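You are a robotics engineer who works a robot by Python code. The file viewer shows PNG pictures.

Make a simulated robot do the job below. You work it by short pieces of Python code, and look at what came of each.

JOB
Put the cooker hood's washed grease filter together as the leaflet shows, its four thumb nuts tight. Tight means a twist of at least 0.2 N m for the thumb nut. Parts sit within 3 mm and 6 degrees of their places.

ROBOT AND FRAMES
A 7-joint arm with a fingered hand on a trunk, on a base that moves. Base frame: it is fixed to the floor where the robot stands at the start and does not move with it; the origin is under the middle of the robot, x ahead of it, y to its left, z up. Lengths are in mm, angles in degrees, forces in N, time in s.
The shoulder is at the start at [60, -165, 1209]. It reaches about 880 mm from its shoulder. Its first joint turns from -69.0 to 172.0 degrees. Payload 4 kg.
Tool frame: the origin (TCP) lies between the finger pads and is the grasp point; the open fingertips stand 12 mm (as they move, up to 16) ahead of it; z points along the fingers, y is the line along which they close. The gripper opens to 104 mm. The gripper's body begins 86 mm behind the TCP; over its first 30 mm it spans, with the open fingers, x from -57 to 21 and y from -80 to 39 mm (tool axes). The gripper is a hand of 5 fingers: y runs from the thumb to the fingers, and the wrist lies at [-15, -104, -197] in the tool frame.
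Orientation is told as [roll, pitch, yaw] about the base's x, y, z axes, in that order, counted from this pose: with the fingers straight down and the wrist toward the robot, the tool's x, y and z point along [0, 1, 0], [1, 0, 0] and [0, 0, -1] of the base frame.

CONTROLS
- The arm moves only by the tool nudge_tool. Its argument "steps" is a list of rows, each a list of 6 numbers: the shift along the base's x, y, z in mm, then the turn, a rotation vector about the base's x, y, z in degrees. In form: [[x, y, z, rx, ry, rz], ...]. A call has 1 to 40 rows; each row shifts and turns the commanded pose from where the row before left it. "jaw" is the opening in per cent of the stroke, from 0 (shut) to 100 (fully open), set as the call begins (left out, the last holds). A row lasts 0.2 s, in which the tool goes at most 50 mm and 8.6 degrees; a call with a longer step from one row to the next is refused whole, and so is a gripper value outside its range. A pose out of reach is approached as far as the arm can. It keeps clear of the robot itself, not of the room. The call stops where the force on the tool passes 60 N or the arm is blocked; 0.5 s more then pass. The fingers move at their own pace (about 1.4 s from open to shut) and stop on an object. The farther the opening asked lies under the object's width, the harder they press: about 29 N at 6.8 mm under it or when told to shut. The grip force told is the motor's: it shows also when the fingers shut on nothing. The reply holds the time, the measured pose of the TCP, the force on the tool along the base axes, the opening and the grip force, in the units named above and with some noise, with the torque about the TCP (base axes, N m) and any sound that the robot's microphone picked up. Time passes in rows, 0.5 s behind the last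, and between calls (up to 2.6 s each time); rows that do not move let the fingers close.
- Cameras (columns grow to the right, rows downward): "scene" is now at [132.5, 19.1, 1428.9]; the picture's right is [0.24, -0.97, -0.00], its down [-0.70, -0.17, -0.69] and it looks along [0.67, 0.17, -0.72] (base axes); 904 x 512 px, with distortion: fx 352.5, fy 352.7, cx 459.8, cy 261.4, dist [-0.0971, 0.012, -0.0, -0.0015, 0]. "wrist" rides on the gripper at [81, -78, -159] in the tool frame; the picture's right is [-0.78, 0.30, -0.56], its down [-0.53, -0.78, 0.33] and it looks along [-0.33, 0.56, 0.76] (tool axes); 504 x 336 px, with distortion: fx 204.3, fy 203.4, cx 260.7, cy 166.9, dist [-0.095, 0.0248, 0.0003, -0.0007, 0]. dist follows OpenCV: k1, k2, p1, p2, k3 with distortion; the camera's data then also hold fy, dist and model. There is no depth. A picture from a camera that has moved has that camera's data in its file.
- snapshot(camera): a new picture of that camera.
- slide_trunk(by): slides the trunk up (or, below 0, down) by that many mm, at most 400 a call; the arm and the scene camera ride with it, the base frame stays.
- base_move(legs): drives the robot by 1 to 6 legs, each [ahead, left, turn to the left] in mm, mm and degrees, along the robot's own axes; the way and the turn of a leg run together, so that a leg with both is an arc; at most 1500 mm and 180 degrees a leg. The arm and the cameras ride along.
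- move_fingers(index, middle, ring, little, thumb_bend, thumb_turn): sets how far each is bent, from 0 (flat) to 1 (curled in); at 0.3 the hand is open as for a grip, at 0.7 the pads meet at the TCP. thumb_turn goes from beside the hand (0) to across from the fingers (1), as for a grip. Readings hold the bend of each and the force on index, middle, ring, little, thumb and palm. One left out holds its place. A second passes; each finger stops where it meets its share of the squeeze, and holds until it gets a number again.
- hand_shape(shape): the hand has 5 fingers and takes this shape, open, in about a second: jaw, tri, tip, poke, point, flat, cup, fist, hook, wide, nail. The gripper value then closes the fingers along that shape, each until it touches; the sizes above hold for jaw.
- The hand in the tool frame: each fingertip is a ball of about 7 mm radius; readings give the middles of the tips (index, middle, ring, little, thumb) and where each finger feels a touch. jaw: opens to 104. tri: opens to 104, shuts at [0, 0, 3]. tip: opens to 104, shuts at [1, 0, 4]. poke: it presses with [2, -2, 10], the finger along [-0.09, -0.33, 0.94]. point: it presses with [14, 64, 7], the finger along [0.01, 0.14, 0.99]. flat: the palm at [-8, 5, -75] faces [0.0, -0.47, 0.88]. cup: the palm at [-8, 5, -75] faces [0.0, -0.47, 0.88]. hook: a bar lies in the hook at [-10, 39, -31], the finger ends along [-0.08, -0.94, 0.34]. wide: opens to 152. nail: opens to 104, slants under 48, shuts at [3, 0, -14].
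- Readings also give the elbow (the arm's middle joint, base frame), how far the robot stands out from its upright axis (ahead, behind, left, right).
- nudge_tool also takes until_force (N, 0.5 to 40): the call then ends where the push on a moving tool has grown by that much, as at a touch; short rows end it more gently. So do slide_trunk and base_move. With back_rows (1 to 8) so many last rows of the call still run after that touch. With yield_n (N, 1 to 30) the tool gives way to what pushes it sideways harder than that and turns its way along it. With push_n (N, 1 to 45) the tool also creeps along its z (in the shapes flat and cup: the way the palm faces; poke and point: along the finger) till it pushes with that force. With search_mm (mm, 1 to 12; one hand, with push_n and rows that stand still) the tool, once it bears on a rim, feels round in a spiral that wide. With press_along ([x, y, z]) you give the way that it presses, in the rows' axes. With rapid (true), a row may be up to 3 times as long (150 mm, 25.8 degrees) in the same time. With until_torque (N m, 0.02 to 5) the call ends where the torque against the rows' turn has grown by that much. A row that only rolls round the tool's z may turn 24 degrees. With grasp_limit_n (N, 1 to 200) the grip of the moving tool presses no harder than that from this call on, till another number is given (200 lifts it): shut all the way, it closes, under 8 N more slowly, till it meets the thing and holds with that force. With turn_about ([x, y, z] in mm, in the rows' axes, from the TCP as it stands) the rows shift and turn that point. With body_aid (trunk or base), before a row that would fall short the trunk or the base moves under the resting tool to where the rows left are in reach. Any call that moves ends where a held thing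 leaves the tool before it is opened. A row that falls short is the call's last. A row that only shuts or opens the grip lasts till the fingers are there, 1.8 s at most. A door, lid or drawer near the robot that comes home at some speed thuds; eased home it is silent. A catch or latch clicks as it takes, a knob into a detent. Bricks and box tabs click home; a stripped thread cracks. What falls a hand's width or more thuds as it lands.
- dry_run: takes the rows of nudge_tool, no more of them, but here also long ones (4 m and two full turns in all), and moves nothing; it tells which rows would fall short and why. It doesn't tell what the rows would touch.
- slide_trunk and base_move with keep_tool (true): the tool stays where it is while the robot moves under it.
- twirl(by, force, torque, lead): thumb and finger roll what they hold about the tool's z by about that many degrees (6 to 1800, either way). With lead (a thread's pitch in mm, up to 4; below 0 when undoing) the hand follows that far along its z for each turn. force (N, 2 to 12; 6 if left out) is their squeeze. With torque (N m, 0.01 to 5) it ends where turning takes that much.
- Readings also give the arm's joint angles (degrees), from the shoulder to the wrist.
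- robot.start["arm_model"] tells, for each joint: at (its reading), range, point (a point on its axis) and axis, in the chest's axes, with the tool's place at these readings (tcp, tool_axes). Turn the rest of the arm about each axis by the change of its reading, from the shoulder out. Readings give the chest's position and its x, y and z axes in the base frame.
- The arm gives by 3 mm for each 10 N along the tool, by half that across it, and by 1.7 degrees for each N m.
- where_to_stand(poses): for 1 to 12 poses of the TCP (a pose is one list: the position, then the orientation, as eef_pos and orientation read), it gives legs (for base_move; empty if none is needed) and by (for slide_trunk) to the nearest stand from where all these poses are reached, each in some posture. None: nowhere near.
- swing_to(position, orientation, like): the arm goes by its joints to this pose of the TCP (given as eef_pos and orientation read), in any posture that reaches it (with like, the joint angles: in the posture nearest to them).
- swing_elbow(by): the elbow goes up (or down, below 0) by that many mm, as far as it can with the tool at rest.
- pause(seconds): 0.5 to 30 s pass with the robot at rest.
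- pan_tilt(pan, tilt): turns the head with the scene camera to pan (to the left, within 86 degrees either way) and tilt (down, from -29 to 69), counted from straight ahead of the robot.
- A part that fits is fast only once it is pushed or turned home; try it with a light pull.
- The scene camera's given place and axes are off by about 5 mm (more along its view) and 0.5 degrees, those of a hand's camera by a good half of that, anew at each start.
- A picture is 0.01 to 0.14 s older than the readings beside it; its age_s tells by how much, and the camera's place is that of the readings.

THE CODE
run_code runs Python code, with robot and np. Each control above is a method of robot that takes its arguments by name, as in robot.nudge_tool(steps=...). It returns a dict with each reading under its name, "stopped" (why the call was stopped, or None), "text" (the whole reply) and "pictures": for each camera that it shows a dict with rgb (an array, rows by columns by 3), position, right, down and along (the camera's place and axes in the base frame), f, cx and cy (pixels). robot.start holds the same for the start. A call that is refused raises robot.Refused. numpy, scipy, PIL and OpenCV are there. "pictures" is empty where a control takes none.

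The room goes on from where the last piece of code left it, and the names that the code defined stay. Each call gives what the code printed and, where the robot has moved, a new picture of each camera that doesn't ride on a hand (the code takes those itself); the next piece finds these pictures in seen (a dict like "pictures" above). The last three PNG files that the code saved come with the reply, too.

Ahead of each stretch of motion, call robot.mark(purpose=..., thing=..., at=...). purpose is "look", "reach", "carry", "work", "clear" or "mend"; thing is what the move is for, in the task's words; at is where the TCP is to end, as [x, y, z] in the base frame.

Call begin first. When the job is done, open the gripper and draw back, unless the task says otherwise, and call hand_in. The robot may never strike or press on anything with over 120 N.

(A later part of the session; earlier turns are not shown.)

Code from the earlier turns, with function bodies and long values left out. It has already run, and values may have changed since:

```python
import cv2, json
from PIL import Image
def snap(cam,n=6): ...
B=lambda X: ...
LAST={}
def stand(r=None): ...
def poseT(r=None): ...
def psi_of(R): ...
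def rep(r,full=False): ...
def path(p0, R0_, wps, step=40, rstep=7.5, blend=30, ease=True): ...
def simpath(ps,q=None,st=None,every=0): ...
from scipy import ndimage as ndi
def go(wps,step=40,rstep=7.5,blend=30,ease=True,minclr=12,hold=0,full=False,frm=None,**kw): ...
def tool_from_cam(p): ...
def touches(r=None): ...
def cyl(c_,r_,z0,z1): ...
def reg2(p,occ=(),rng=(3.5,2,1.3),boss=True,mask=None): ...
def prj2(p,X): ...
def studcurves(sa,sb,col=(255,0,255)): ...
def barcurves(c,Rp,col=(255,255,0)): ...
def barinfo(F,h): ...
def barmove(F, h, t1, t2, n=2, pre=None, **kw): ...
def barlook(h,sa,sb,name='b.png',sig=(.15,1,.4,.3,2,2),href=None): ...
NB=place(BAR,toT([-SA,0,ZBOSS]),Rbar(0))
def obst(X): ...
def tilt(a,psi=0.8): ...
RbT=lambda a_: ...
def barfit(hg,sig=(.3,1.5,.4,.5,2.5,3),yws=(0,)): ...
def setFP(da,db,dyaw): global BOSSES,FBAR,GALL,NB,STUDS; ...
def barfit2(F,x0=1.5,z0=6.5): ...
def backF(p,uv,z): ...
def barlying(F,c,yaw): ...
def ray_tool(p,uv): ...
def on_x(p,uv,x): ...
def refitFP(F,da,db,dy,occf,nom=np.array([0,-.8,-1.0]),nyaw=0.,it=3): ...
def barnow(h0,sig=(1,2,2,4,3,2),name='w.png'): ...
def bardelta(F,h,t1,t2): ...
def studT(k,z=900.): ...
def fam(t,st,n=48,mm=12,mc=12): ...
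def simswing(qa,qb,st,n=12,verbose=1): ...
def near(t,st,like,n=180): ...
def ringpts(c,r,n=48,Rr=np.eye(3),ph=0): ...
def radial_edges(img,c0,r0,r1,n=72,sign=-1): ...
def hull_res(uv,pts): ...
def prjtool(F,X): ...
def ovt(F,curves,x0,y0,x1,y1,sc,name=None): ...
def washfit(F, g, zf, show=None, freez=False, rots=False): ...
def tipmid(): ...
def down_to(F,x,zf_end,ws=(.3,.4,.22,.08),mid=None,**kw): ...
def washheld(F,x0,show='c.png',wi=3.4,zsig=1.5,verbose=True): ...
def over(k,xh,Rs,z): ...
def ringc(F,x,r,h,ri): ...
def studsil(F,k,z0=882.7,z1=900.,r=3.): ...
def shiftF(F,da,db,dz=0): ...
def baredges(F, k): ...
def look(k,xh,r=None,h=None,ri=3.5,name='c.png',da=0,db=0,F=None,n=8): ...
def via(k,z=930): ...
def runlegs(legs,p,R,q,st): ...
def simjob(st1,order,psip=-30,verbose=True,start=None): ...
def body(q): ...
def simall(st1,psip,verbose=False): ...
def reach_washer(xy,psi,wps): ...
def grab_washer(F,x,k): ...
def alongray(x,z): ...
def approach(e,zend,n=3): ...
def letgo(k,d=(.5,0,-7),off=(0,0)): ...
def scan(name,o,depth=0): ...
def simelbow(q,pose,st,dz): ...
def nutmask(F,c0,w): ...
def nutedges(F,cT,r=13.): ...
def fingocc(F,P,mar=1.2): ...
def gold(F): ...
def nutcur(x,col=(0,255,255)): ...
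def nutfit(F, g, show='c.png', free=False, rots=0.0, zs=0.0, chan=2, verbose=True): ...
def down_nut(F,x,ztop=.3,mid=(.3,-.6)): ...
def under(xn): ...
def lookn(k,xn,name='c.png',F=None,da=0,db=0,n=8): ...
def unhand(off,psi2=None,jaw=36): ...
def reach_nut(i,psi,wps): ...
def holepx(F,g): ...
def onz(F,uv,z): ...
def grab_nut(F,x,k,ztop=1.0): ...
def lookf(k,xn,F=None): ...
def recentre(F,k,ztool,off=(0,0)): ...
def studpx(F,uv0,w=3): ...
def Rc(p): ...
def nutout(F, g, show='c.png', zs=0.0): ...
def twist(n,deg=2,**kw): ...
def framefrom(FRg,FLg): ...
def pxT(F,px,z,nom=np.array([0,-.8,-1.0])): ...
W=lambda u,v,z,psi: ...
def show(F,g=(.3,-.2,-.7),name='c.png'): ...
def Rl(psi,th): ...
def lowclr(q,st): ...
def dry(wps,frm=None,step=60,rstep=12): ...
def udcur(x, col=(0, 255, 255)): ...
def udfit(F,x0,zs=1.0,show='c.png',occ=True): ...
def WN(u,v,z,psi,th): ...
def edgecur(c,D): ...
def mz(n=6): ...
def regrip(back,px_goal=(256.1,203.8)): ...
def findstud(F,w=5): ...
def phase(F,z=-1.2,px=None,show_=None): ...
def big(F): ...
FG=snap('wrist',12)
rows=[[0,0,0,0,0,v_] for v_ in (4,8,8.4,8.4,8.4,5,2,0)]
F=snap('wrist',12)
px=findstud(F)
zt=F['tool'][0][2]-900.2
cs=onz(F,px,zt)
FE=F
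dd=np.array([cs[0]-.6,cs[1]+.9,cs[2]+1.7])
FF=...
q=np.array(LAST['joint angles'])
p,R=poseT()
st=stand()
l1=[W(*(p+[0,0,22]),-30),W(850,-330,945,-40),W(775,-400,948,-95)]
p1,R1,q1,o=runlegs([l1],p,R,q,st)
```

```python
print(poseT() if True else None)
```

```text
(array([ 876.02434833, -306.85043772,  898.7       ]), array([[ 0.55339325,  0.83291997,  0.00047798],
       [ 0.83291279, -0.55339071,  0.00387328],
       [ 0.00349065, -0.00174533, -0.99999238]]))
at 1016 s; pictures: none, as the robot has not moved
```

```python
p,_=poseT()
robot.mark(purpose="clear",thing="thumb nut",at=B(p+[0,0,22]).tolist())
rep(robot.nudge_tool(steps=[[0]*6,[0,0,0,0,0,2.5],[0,0,0,0,0,3]],jaw=35))
p,_=poseT()
robot.mark(purpose="reach",thing="thumb nut",at=B(studT('NR',899)).tolist())
go([W(*(p+[0,0,22]),-30),W(850,-330,945,-40),W(775,-400,948,-95),W(735,-540,945,-122),W(*studT('NR',928),-125)],minclr=5)
F=snap('wrist',12)
Image.fromarray(cv2.resize(F['rgb'],None,fx=2,fy=2,interpolation=cv2.INTER_CUBIC)).save('a.png')
```

```text
t1017.8 P[876.6, -305.4, 899.3] psi-28.7 z[0.001, 0.002, -1.0] F[-0.4, 0.6, -0.2] M[-0.01, -0.02, 0.01] gap36.4 gf0.0 ff[0.1, 0.0, 0.0, 0.0, 0.0, 0.1]
   q[55, 86, -98, 88, -139, 54, -63] E[626, -448, 1319] st[170.9, -231.1, 53.8, 1348.8] clr[71.0, 17.0, 76.0]
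   joints allow a turn about the tool's z of: [110.0, -50.0]
t1022.2 P[685.2, -611.8, 926.9] psi-124.5 z[-0.002, -0.003, -1.0] F[-0.3, 0.2, 0.6] M[-0.03, -0.03, -0.01] gap36.4 gf0.0 ff[0.0, 0.1, 0.0, 0.0, 0.0, 0.1]
   q[57, 109, -118, 86, -91, 65, -23] E[546, -542, 1389] st[169.9, -234.1, 53.8, 1345.2] clr[23.0, 95.0, 107.0]
   joints allow a turn about the tool's z of: [270.0, -80.0]
at 1022 s; pictures: scene, a.png
```

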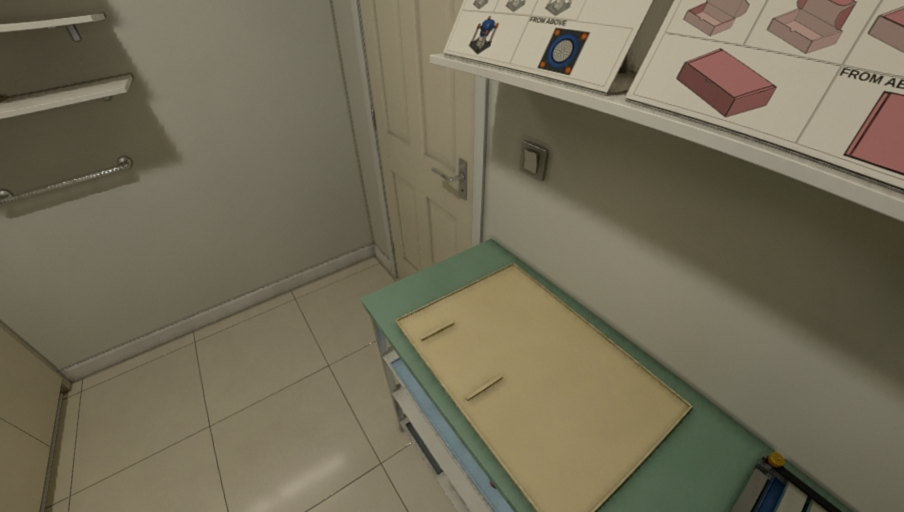

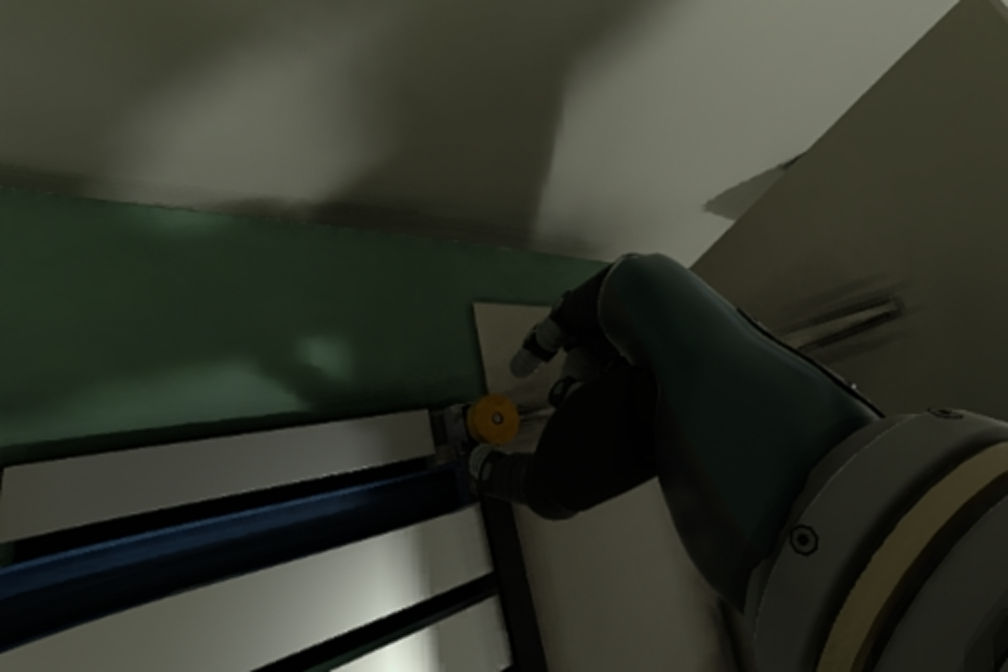

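```python
im=F['rgbf'][185:235,222:275]
im=np.clip((im/255)**0.7*255*1.5,0,255).astype(np.uint8)
Image.fromarray(cv2.resize(im,None,fx=14,fy=14,interpolation=cv2.INTER_CUBIC)).save('b.png')
def findstud2(F,x0,y0,w=4):
    Gd=ndi.gaussian_filter(gold(F),1.5)
    S_=cv2.resize(Gd[y0-w:y0+w+1,x0-w:x0+w+1],None,fx=10,fy=10,interpolation=cv2.INTER_CUBIC);j=np.unravel_index(S_.argmin(),S_.shape);return np.array([x0-w+(j[1]+.5)/10-.5,y0-w+(j[0]+.5)/10-.5])
px=findstud2(F,248,209,3);print(px,pxT(F,px,900),tool_from_cam(F)[0],poseT()[0])
```

```text
[248.15 208.65] [ 679.44228073 -612.79509852  900.        ] [ 686.41022015 -612.79087845  926.37247172] [ 685.20574173 -611.77486995  926.9       ]
at 1022 s; pictures: b.png
```

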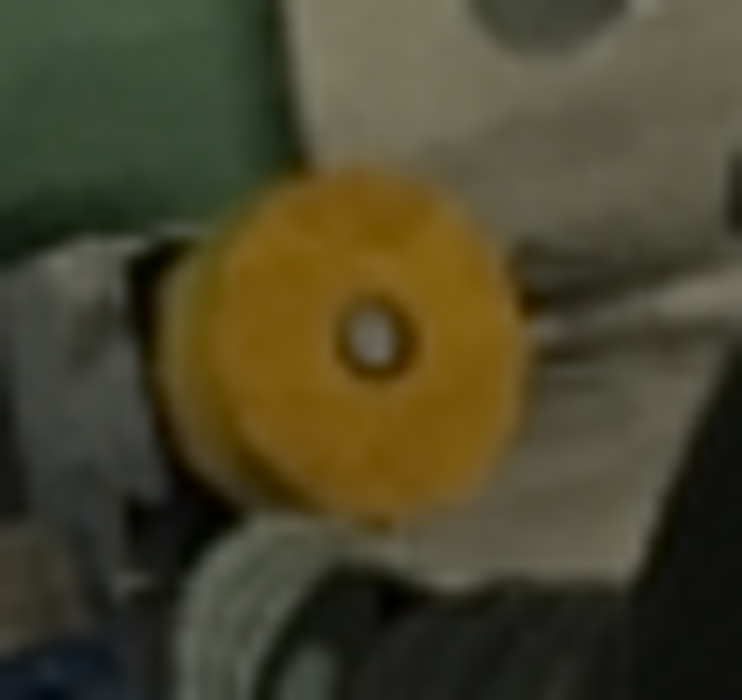

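```python
px=np.array([248.3,208.65])
t,R=tool_from_cam(F)
cs=onz(F,px,25.4);print(cs)
d=R@(cs-np.array([0.6,-0.8,-1.2]));print(d)
robot.mark(purpose="reach",thing="thumb nut",at=B(t+d).tolist())
rows=[np.r_[B([d[0]*.6,d[1]*.6,-4]),0,0,0].tolist(),np.r_[B([d[0]*.4,d[1]*.4,-7]),0,0,0].tolist(),np.r_[B([0,0,-8]),0,0,0].tolist(),np.r_[B([0,0,d[2]+19+2.5]),0,0,0].tolist(),np.r_[B([0,0,-2.5]),0,0,0].tolist()]
rep(robot.nudge_tool(steps=rows,until_force=6),True)
F=snap('wrist',12);px=findstud(F);cs=onz(F,px,-1.2);print(px,cs,tool_from_cam(F)[0]);show(F)
```

```text
[-6.39307268  3.30491088 25.4       ]
[ -8.1133853    0.4937687  -26.59403185]
t1024.0 P[676.5, -609.6, 900.9] psi-124.6 z[-0.002, -0.005, -1.0] F[-0.5, -0.9, 0.0] M[-0.01, 0.0, 0.04] gap36.4 gf0.1 ff[0.0, 0.0, 0.0, 0.0, 0.0, 0.1]
   q[56, 106, -123, 85, -90, 60, -21] E[563, -531, 1377] st[169.9, -234.0, 53.8, 1345.2] clr[8.0, 96.0, 100.0]
   joints allow a turn about the tool's z of: [270.0, -70.0]
   tips[[0.9, 25.6, 3.3], [-9.3, -4.3, -48.0], [-24.9, -6.9, -55.7], [-35.6, -8.0, -61.4], [0.9, -27.5, 2.7]] bend[0.55, 0.93, 0.95, 0.96, 0.56, 1.0]
[254.55 203.55] [ 1.74082951 -0.94429614 -1.2       ] [ 677.07293881 -610.02434467  901.28411483]
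at 1024 s; pictures: scene, c.png
```

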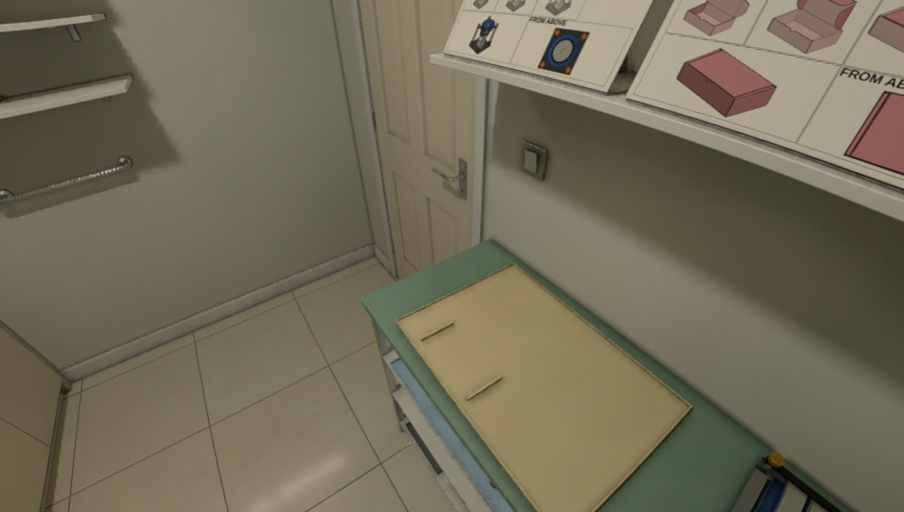

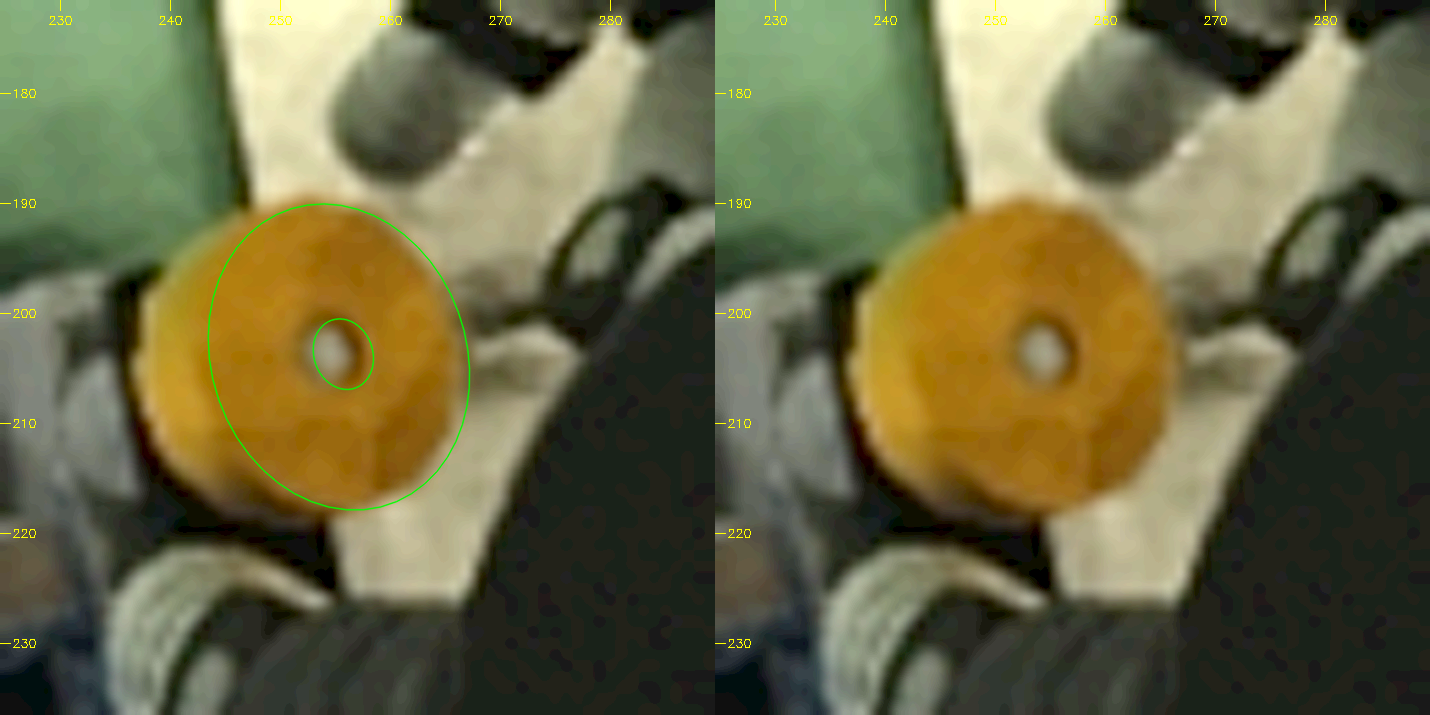

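```python
p,R=poseT()
for ps_ in (-135,-145,-155,-165,-175,-185):
    pp=path(p,R,[W(*p,ps_)],40,3,30,False)
    q,c,ok=simpath(pp);print(ps_,q.round(),np.round(c),ok)
t,R=tool_from_cam(F)
cs=onz(F,px,0.2);d=R@(cs-np.array([0.6,-0.8,-1.2]));print(cs,d)
robot.mark(purpose="work",thing="thumb nut",at=B(t+d).tolist())
r=rep(robot.nudge_tool(steps=[np.r_[B(d),0,0,0].tolist()]+[[0]*6]*3,jaw=0,grasp_limit_n=22),True)
print(r['text'])
F=snap('wrist',12);px=findstud(F);cs=onz(F,px,-1.2);print(px,cs,tool_from_cam(F)[0]);show(F)
```

```text
-135 [  58.  104. -124.   80.  -81.   63.  -20.] [ 12. 101.  97.  23.] True
-145 [  60.  102. -126.   76.  -72.   65.  -18.] [10. 94. 95. 21.] True
-155 [  61.  101. -129.   71.  -63.   68.  -17.] [ 7. 75. 93. 18.] True
-165 [  62.   99. -133.   66.  -53.   70.  -16.] [ 5. 57. 91. 14.] True
-175 [  63.   98. -137.   61.  -43.   71.  -14.] [ 1. 42. 90. 10.] True
-185 [  64.   96. -143.   56.  -31.   73.  -13.] [ 1. 28. 88.  4.] True
[ 1.05791764 -0.26070658  0.2       ] [ 0.06615503 -0.71051195 -1.39689736]
t1025.2 P[676.0, -612.1, 898.7] psi-124.6 z[-0.003, -0.004, -1.0] F[-2.2, 0.9, -0.7] M[-0.02, 0.02, -0.07] gap18.7 gf21.7 ff[14.6, 0.1, 0.0, 0.1, 14.0, 0.1]
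   q[56, 105, -123, 85, -89, 60, -21] E[561, -531, 1373] st[169.5, -234.2, 53.7, 1345.2] clr[7.0, 95.0, 100.0]
   mean force: [-0.66, 0.36, 0.36] / touch: [[1.5, 9.2, 3.8], -, -, -, [0.6, -15.5, 2.3]] / joints allow a turn about the tool's z of: [270.0, -70.0]
   tips[[0.6, 12.6, 4.0], [-8.9, -3.8, -50.0], [-24.8, -6.0, -56.6], [-35.8, -7.9, -64.4], [-0.4, -20.5, 2.6]] bend[0.64, 0.95, 0.96, 0.97, 0.6, 1.0]
t: 1025.2
eef_pos: [736.3, -538.1, 898.7]
orientation: [0.0, -0.3, -118.6]
contact_force: [-2.3, 0.7, -0.7]
mean force: [-0.66, 0.36, 0.36]
ft_torque: [-0.02, 0.02, -0.07]
finger_gap: 18.7
finger_force: 21.7
shape: tip
bend: [0.64, 0.95, 0.96, 0.97, 0.6, 1.0]
finger forces: [14.6, 0.1, 0.0, 0.1, 14.0, 0.1]
fingertips: [[0.6, 12.6, 4.0], [-8.9, -3.8, -50.0], [-24.8, -6.0, -56.6], [-35.8, -7.9, -64.4], [-0.4, -20.5, 2.6]]
touch: [[1.5, 9.2, 3.8], -, -, -, [0.6, -15.5, 2.3]]
joint angles: [56.5, 105.4, -123.2, 84.8, -89.4, 60.0, -21.3]
elbow: [613.7, -469.3, 1372.6]
joints allow a turn about the tool's z of: [270.0, -70.0]
trunk travel left (down, up): [-842.0, 68.0]
robot x, y, heading: [190.4, -210.2, 59.8]
stands out: [240.0, 240.0, 240.0, 668.0]
chest position: [193.1, -215.2, 1345.2]
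chest axes: [[0.5038, 0.8638, 0.0004], [-0.8638, 0.5038, 0.0046], [0.0037, -0.0027, 1.0]]
head pan, tilt: [0.3, 39.5]
[255.35 204.55] [ 0.62943715 -1.40060515 -1.2       ] [ 676.94151151 -612.54085458  899.32047192]
at 1025 s; pictures: scene, c.png
```

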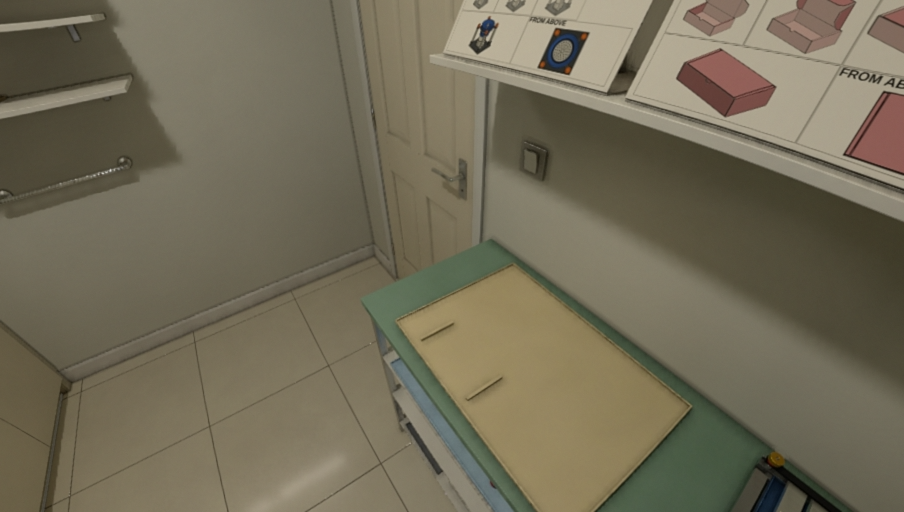

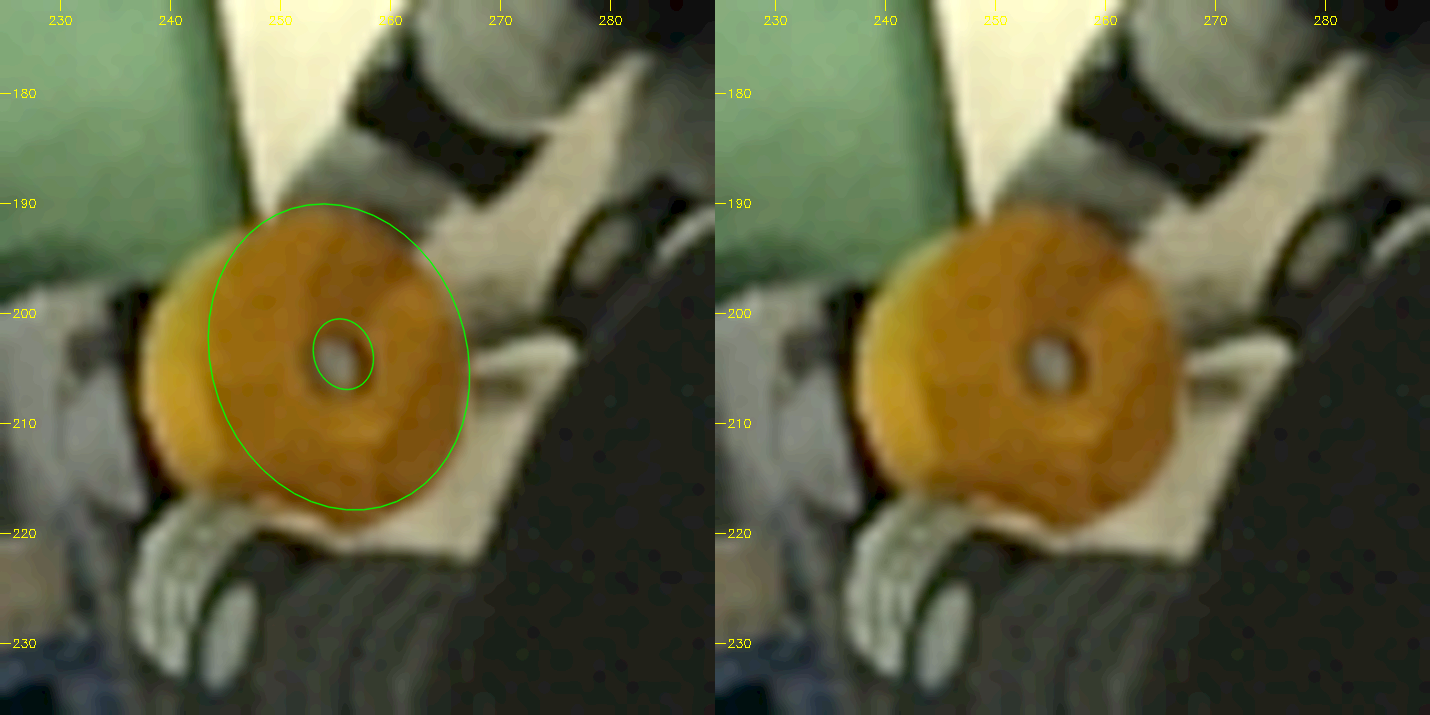

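```python
r=twist(10,2.6,until_torque=0.38)
m=mz(3)
F=snap('wrist',12);px=findstud(F);cs=onz(F,px,-1.2);print(px,cs,tool_from_cam(F)[0]);show(F)
```

```text
t1027.8 P[676.6, -611.6, 899.1] psi-150.4 z[-0.006, -0.003, -1.0] F[0.2, -1.5, -0.5] M[-0.04, 0.04, 0.21] gap15.3 gf22.2 ff[24.1, 0.0, 0.0, 0.1, 22.1, 0.0]
   q[58, 101, -127, 72, -66, 66, -18] E[577, -516, 1361] st[169.9, -234.6, 53.8, 1345.2] clr[11.0, 80.0, 92.0]
   touch: [[1.1, 9.4, 3.7], -, -, -, [-3.8, -14.4, 2.1]] / joints allow a turn about the tool's z of: [240.0, -100.0]
   tips[[1.7, 13.2, 3.9], [-8.4, -3.0, -59.4], [-25.8, -4.2, -65.5], [-37.4, -5.0, -71.5], [-6.9, -18.9, 2.2]] bend[0.65, 1.0, 1.0, 1.0, 0.62, 1.0]
Mz [0.25, 0.25, 0.31] 0.27 F [-2.1  0.1  0.1]
[256.85 205.35] [-1.09633635 -1.3209834  -1.2       ] [ 676.90311633 -612.25016733  898.32004102]
at 1029 s; pictures: scene, c.png
```

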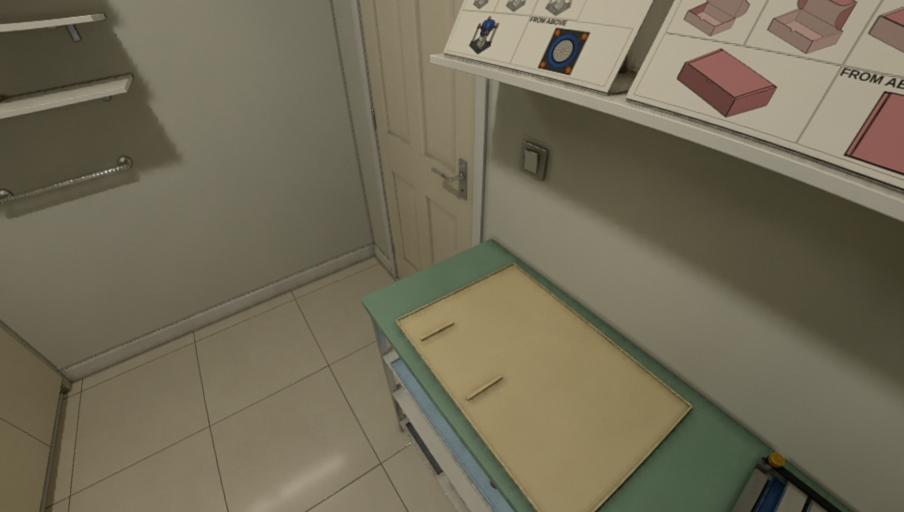

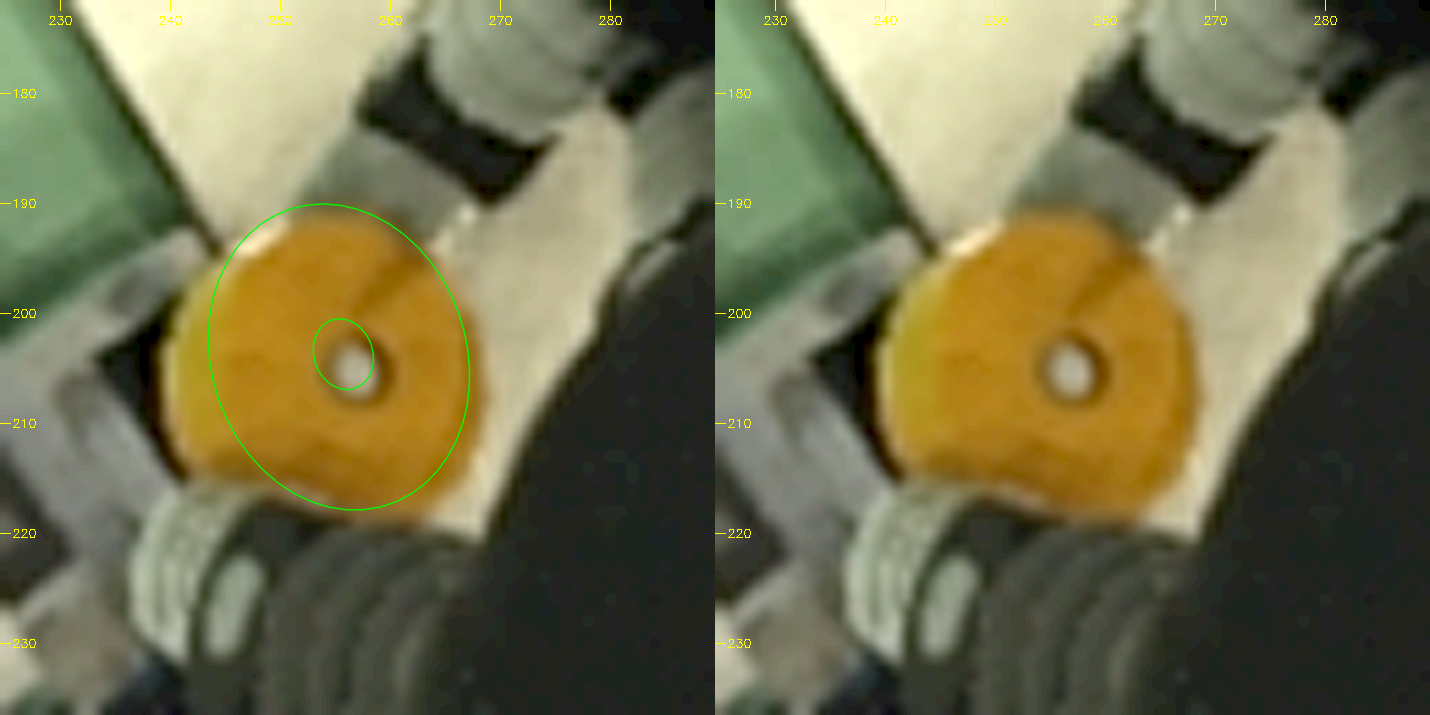

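```python
r=twist(6,2.6,until_torque=0.13)
m=mz(4)
F=snap('wrist',12);px=findstud(F);cs=onz(F,px,-1.2);print(px,cs,tool_from_cam(F)[0]);show(F)
```

```text
t1031.0 P[675.6, -611.3, 899.6] psi-166.0 z[-0.001, -0.002, -1.0] F[-3.3, 1.2, -0.3] M[0.03, -0.02, 0.27] gap14.9 gf21.6 ff[23.2, 0.0, 0.0, 0.1, 21.3, 0.0]
   q[54, 98, -129, 64, -49, 68, -17] E[589, -504, 1354] st[168.5, -232.1, 53.8, 1347.2] clr[5.0, 54.0, 85.0]
   touch: [[0.1, 11.3, 4.2], -, -, -, [3.0, -15.2, 2.6]] / joints allow a turn about the tool's z of: [230.0, -110.0]
   tips[[0.9, 14.0, 4.2], [-8.4, -3.0, -59.4], [-25.8, -4.2, -65.5], [-37.4, -5.0, -71.5], [1.9, -19.8, 2.4]] bend[0.63, 1.0, 1.0, 1.0, 0.6, 1.0]
Mz [0.26, 0.27, 0.24, 0.26] 0.258 F [-0.7  1.9 -0.3]
[258.25 205.15] [-2.39891252 -0.41487232 -1.2       ] [ 677.52232478 -611.04562825  899.19857557]
at 1033 s; pictures: scene, c.png
```

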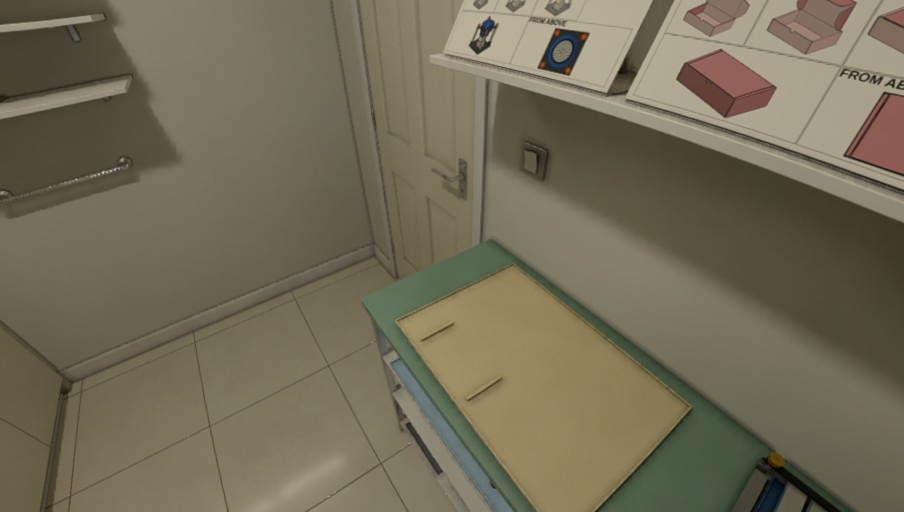

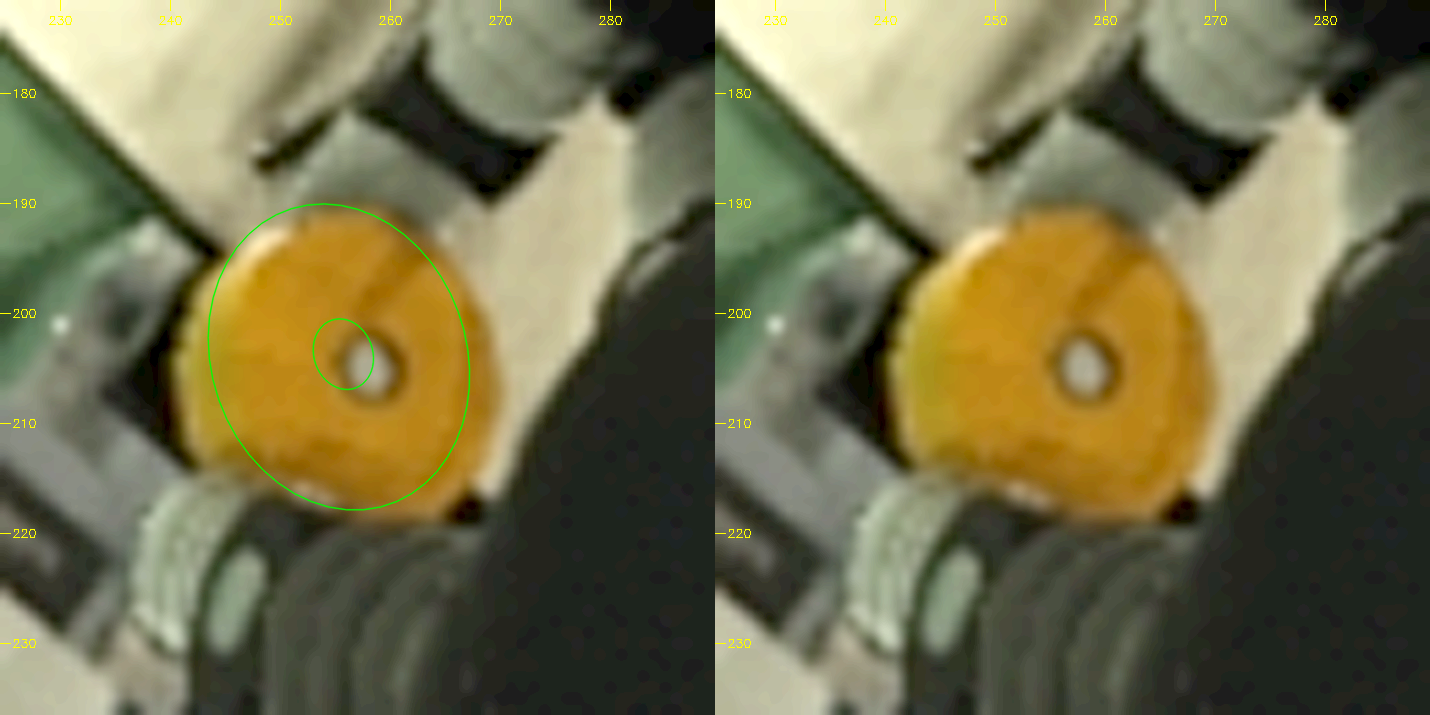

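```python
p,R=poseT();ps_=psi_of(R)
robot.mark(purpose="clear",thing="thumb nut",at=B([770,-400,965]).tolist())
rep(robot.nudge_tool(steps=[[0]*6,[0,0,0,0,0,2.5],[0,0,0,0,0,3]],jaw=35))
p,R=poseT();ps_=psi_of(R)
wps=[W(p[0]+1,p[1]+1,925,ps_+3),W(735,-540,955,-145),W(770,-400,965,-105)]
pp=path(p,R,wps,40,7.5,30,True);print(simpath(pp))
go(wps,minclr=2)
F=snap('wrist',12)
im=np.clip((F['rgbf']/255)**0.75*255*1.2,0,255).astype(np.uint8)
Image.fromarray(cv2.resize(im,None,fx=3,fy=3,interpolation=cv2.INTER_CUBIC)).save('a.png')
```

```text
t1035.5 P[676.0, -612.4, 901.1] psi-160.9 z[-0.001, -0.004, -1.0] F[-0.2, 0.1, 0.4] M[-0.0, -0.04, 0.0] gap35.3 gf0.1 ff[0.0, 0.0, 0.0, 0.0, 0.0, 0.1]
   q[54, 99, -126, 68, -54, 67, -18] E[583, -512, 1362] st[171.7, -233.3, 53.8, 1346.0] clr[7.0, 60.0, 84.0]
   joints allow a turn about the tool's z of: [230.0, -110.0]
(array([  57.0427951 ,   94.57722977,  -92.89506826,   93.80076855, -102.79104212,   89.15821036,  -17.85046887]), array([13., 43., 72., 25.]), True)
t1038.5 P[770.1, -400.0, 965.7] psi-105.0 z[-0.006, -0.0, -1.0] F[0.3, -0.1, 0.4] M[-0.02, 0.02, -0.04] gap35.3 gf0.1 ff[0.0, 0.0, 0.0, 0.0, 0.1, 0.0]
   q[51, 95, -88, 94, -102, 89, -18] E[604, -486, 1354] st[171.3, -232.1, 53.8, 1347.9] clr[97.0, 42.0, 69.0]
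   joints allow a turn about the tool's z of: [360.0, -250.0]
at 1039 s; pictures: scene, a.png
```

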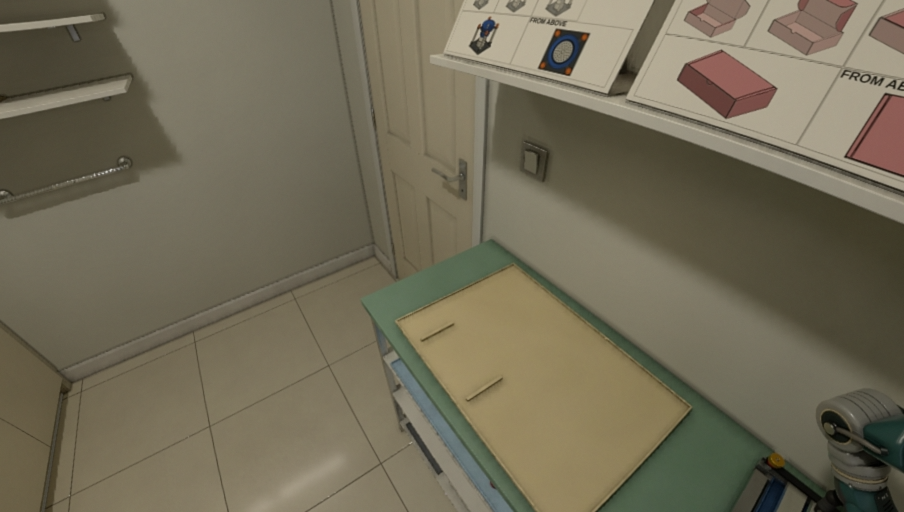

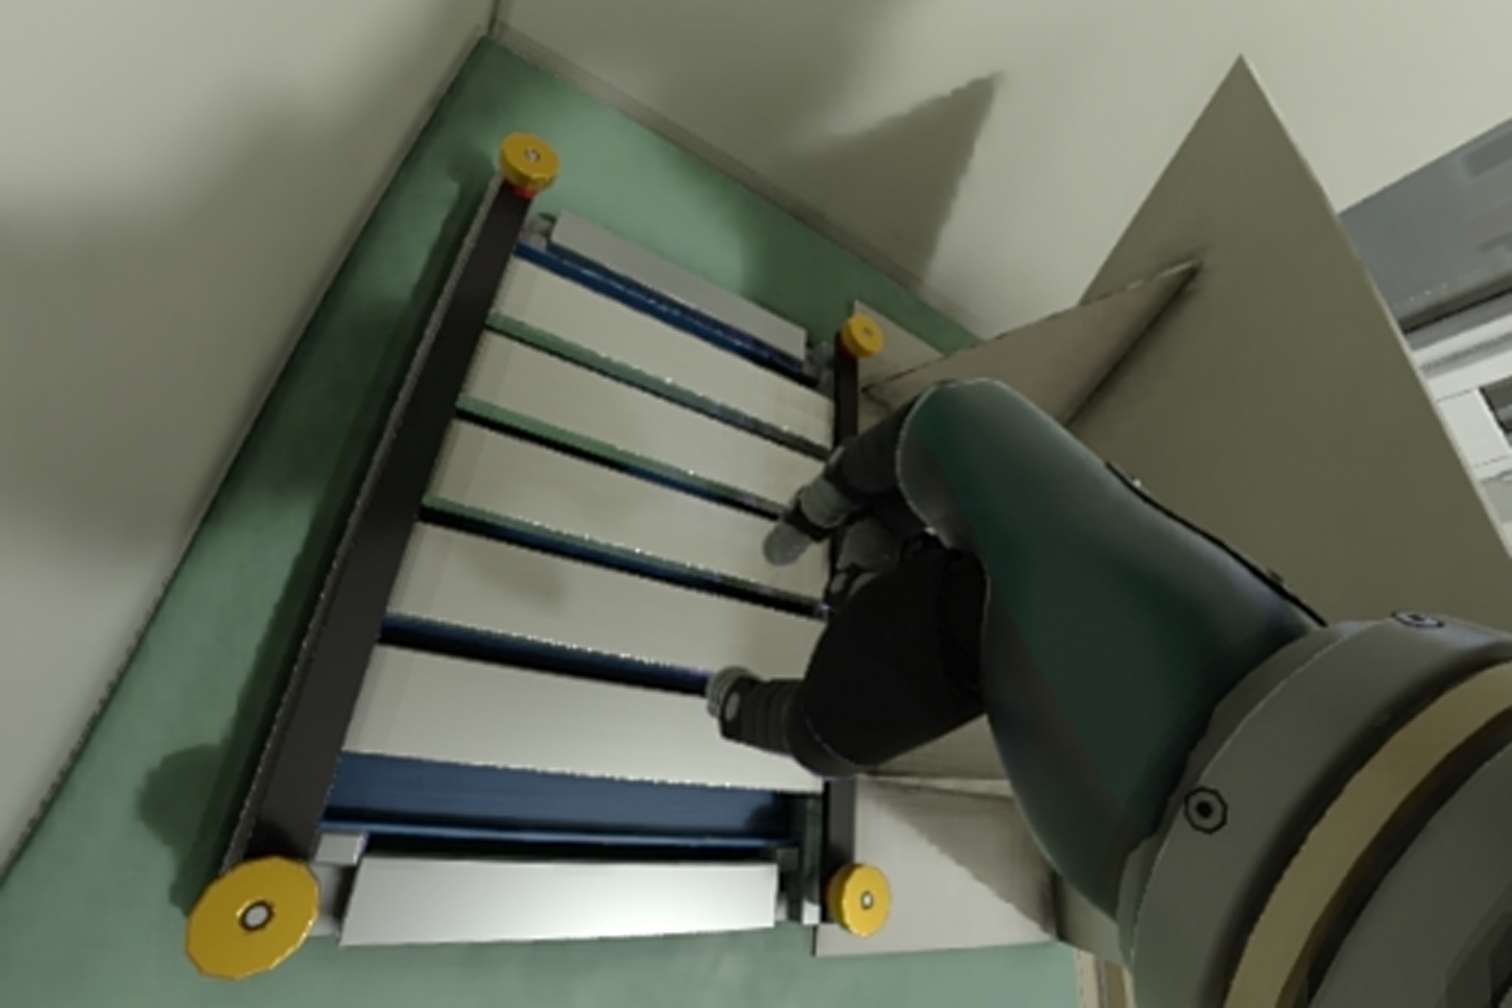

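```python
p,R=poseT()
for wps in ([W(760,-330,1010,-90),W(700,-150,1060,-55)],[W(760,-330,1010,-90),W(680,-120,1060,-30)],[W(760,-330,1010,-90),W(700,-200,1060,-60)],[W(765,-330,1000,-90),W(680,-100,1040,-20)]):
    pp=path(p,R,wps,40,7.5,30,True);q,c,ok=simpath(pp);print(wps[-1][0],q.round(),c,ok)
```

```text
[ 700. -150. 1060.] [  76.   74.  -91.  119. -117.  113.  -27.] [54. 46. 59.  2.] True
[ 680. -120. 1060.] [  63.   74.  -78.  127. -130.  110.  -46.] [50. 47. 67.  5.] True
[ 700. -200. 1060.] [  61.   82.  -76.  123. -118.  113.  -27.] [45. 46. 66.  2.] True
[ 680. -100. 1040.] [  62.   72.  -81.  127. -136.  104.  -53.] [51. 46. 68. 10.] True
at 1039 s; pictures: none, as the robot has not moved
```

```python
p,R=poseT()
best=None
for wps in ([W(760,-330,1000,-98),W(720,-130,1010,-75)],[W(760,-330,1000,-95),W(710,-130,1020,-60)],[W(765,-330,1000,-90),W(680,-100,1040,-20)]):
    pp=path(p,R,wps,40,7.5,30,True);q,c,ok=simpath(pp);print(wps[-1][0],q.round(),c,ok)
    if best is None and ok and c[3]>=7 and min(c[:3])>35: best=wps
robot.mark(purpose="clear",thing="grease filter",at=B(best[-1][0]).tolist())
go(best,jaw=100)
robot.mark(purpose="look",thing="grease filter",at=B(best[-1][0]).tolist())
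rep(robot.pan_tilt(pan=-68,tilt=47))
S_=snap('scene',10)
Image.fromarray(cv2.resize(S_['rgb'],None,fx=1.8,fy=1.8,interpolation=cv2.INTER_CUBIC)).save('b.png')
F2=snap('wrist',12)
im=np.clip((F2['rgbf']/255)**0.75*255*1.2,0,255).astype(np.uint8)
Image.fromarray(cv2.resize(im,None,fx=2.5,fy=2.5,interpolation=cv2.INTER_CUBIC)).save('a.png')
```

```text
[ 720. -130. 1010.] [  62.   66.  -80.  103. -113.  114.  -15.] [68. 45. 68.  1.] True
[ 710. -130. 1020.] [  62.   68.  -80.  111. -120.  113.  -25.] [62. 46. 68.  2.] True
[ 680. -100. 1040.] [  62.   72.  -81.  127. -136.  104.  -53.] [51. 46. 68. 10.] True
t1041.6 P[679.5, -101.8, 1037.9] psi-20.3 z[-0.002, 0.001, -1.0] F[-0.5, -0.7, 0.1] M[0.03, 0.02, -0.02] gap91.0 gf0.0 ff[0.1, 0.0, 0.0, 0.1, 0.0, 0.0]
   q[64, 73, -83, 127, -136, 104, -52] E[655, -380, 1295] st[170.1, -230.7, 53.8, 1346.7] clr[115.0, 210.0, 82.0]
   joints allow a turn about the tool's z of: [250.0, -90.0]
t1043.5 P[679.7, -101.6, 1038.2] psi-20.4 z[-0.002, 0.001, -1.0] F[0.2, 0.4, -0.4] M[0.04, -0.03, -0.03] gap91.0 gf0.0 ff[0.1, 0.0, 0.2, 0.1, 0.1, 0.1]
   q[64, 73, -83, 127, -136, 104, -52] E[655, -380, 1295] st[170.1, -230.8, 53.8, 1346.7] clr[115.0, 210.0, 82.0]
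at 1050 s; pictures: scene, b.png, a.png
```

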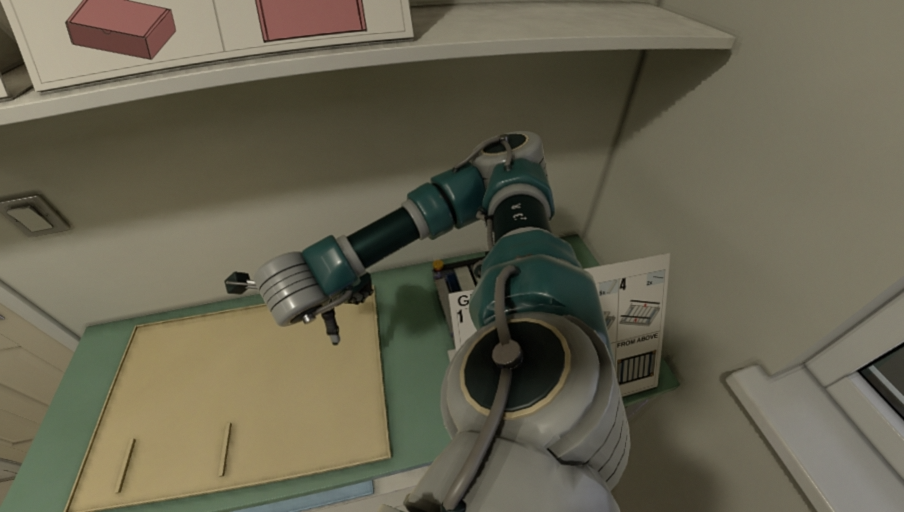

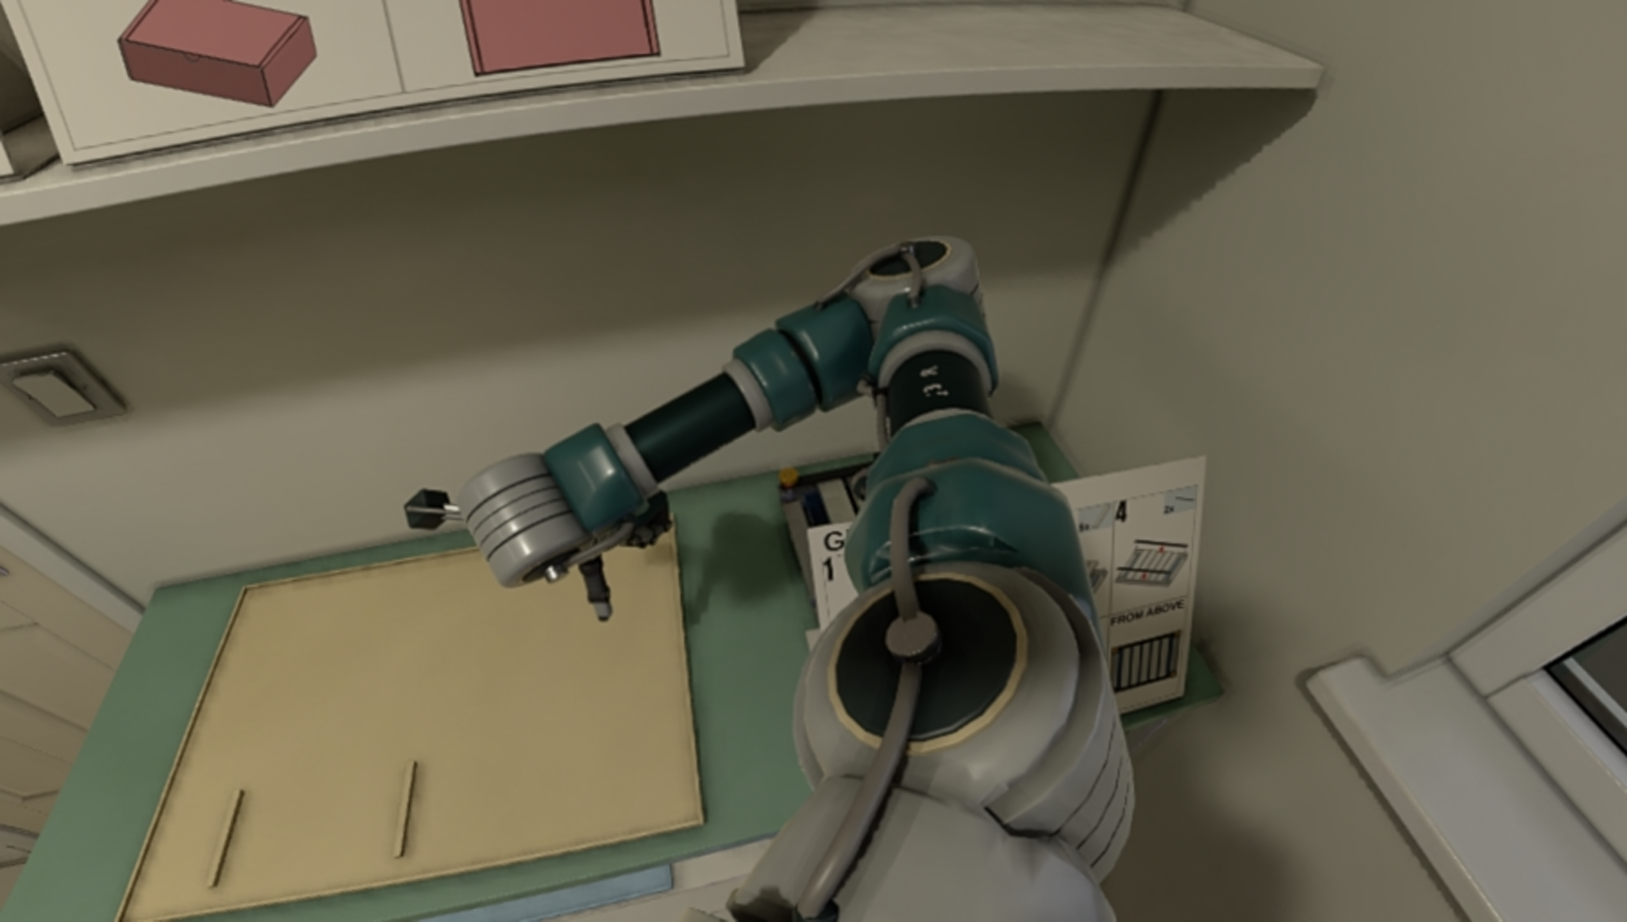

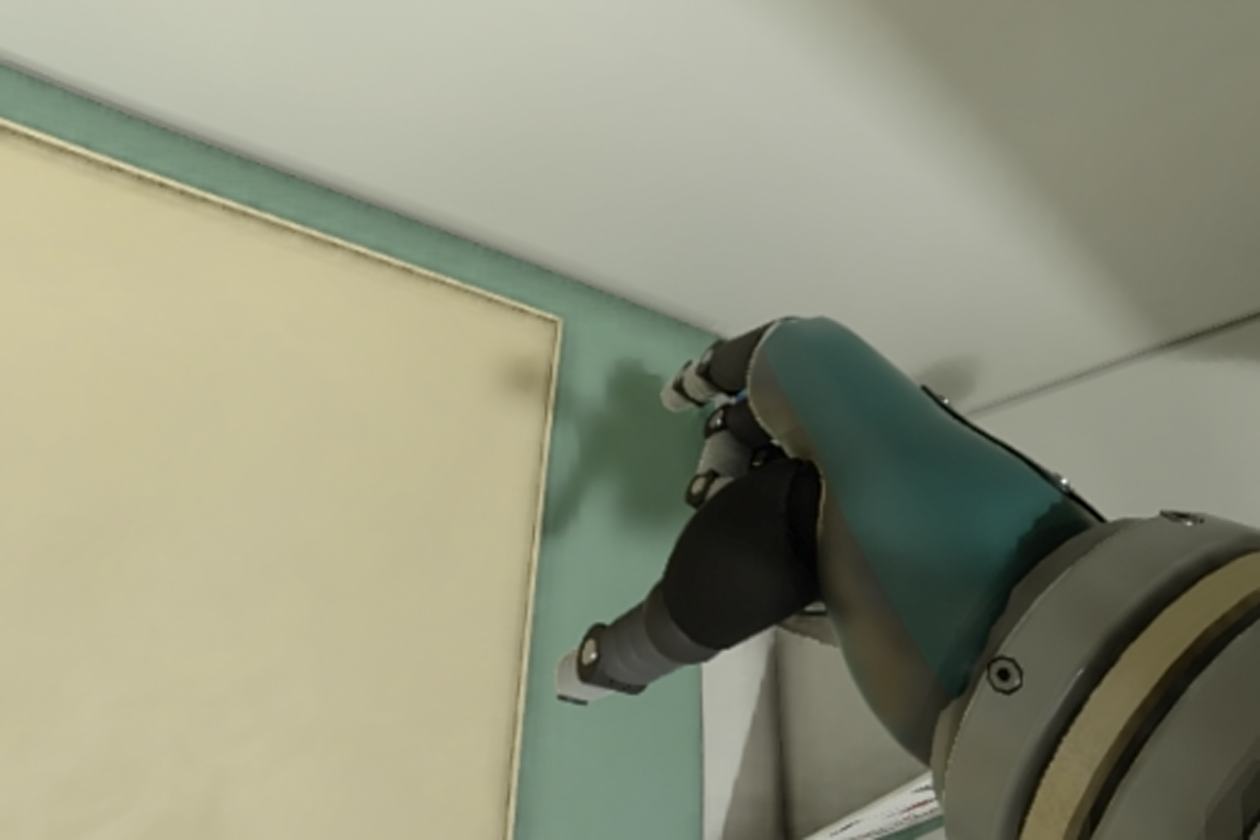

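```python
def cr(x0,y0,x1,y1,k):
    im=np.clip((F['rgbf'][y0:y1,x0:x1]/255)**0.65*255*1.25,0,255).astype(np.uint8)
    return cv2.resize(im,None,fx=k,fy=k,interpolation=cv2.INTER_CUBIC)
a=np.hstack([cr(150,35,210,95,7),cr(255,90,315,150,7)]);b=np.hstack([cr(55,270,115,330,7),cr(250,265,310,325,7)])
Image.fromarray(np.vstack([a,b])).save('c.png')
for k,px in dict(FL=(85.3,305),FR=(177,52),NR=(287.5,111.5),NL=(288.5,300)).items():
    print(k,pxT(F,np.array(px),900).round(1))
```

```text
FL [ 875.3 -305.1  900. ]
FR [ 883.7 -606.5  900. ]
NR [ 679.6 -611.   900. ]
NL [ 668.6 -310.6  900. ]
at 1050 s; pictures: c.png
```

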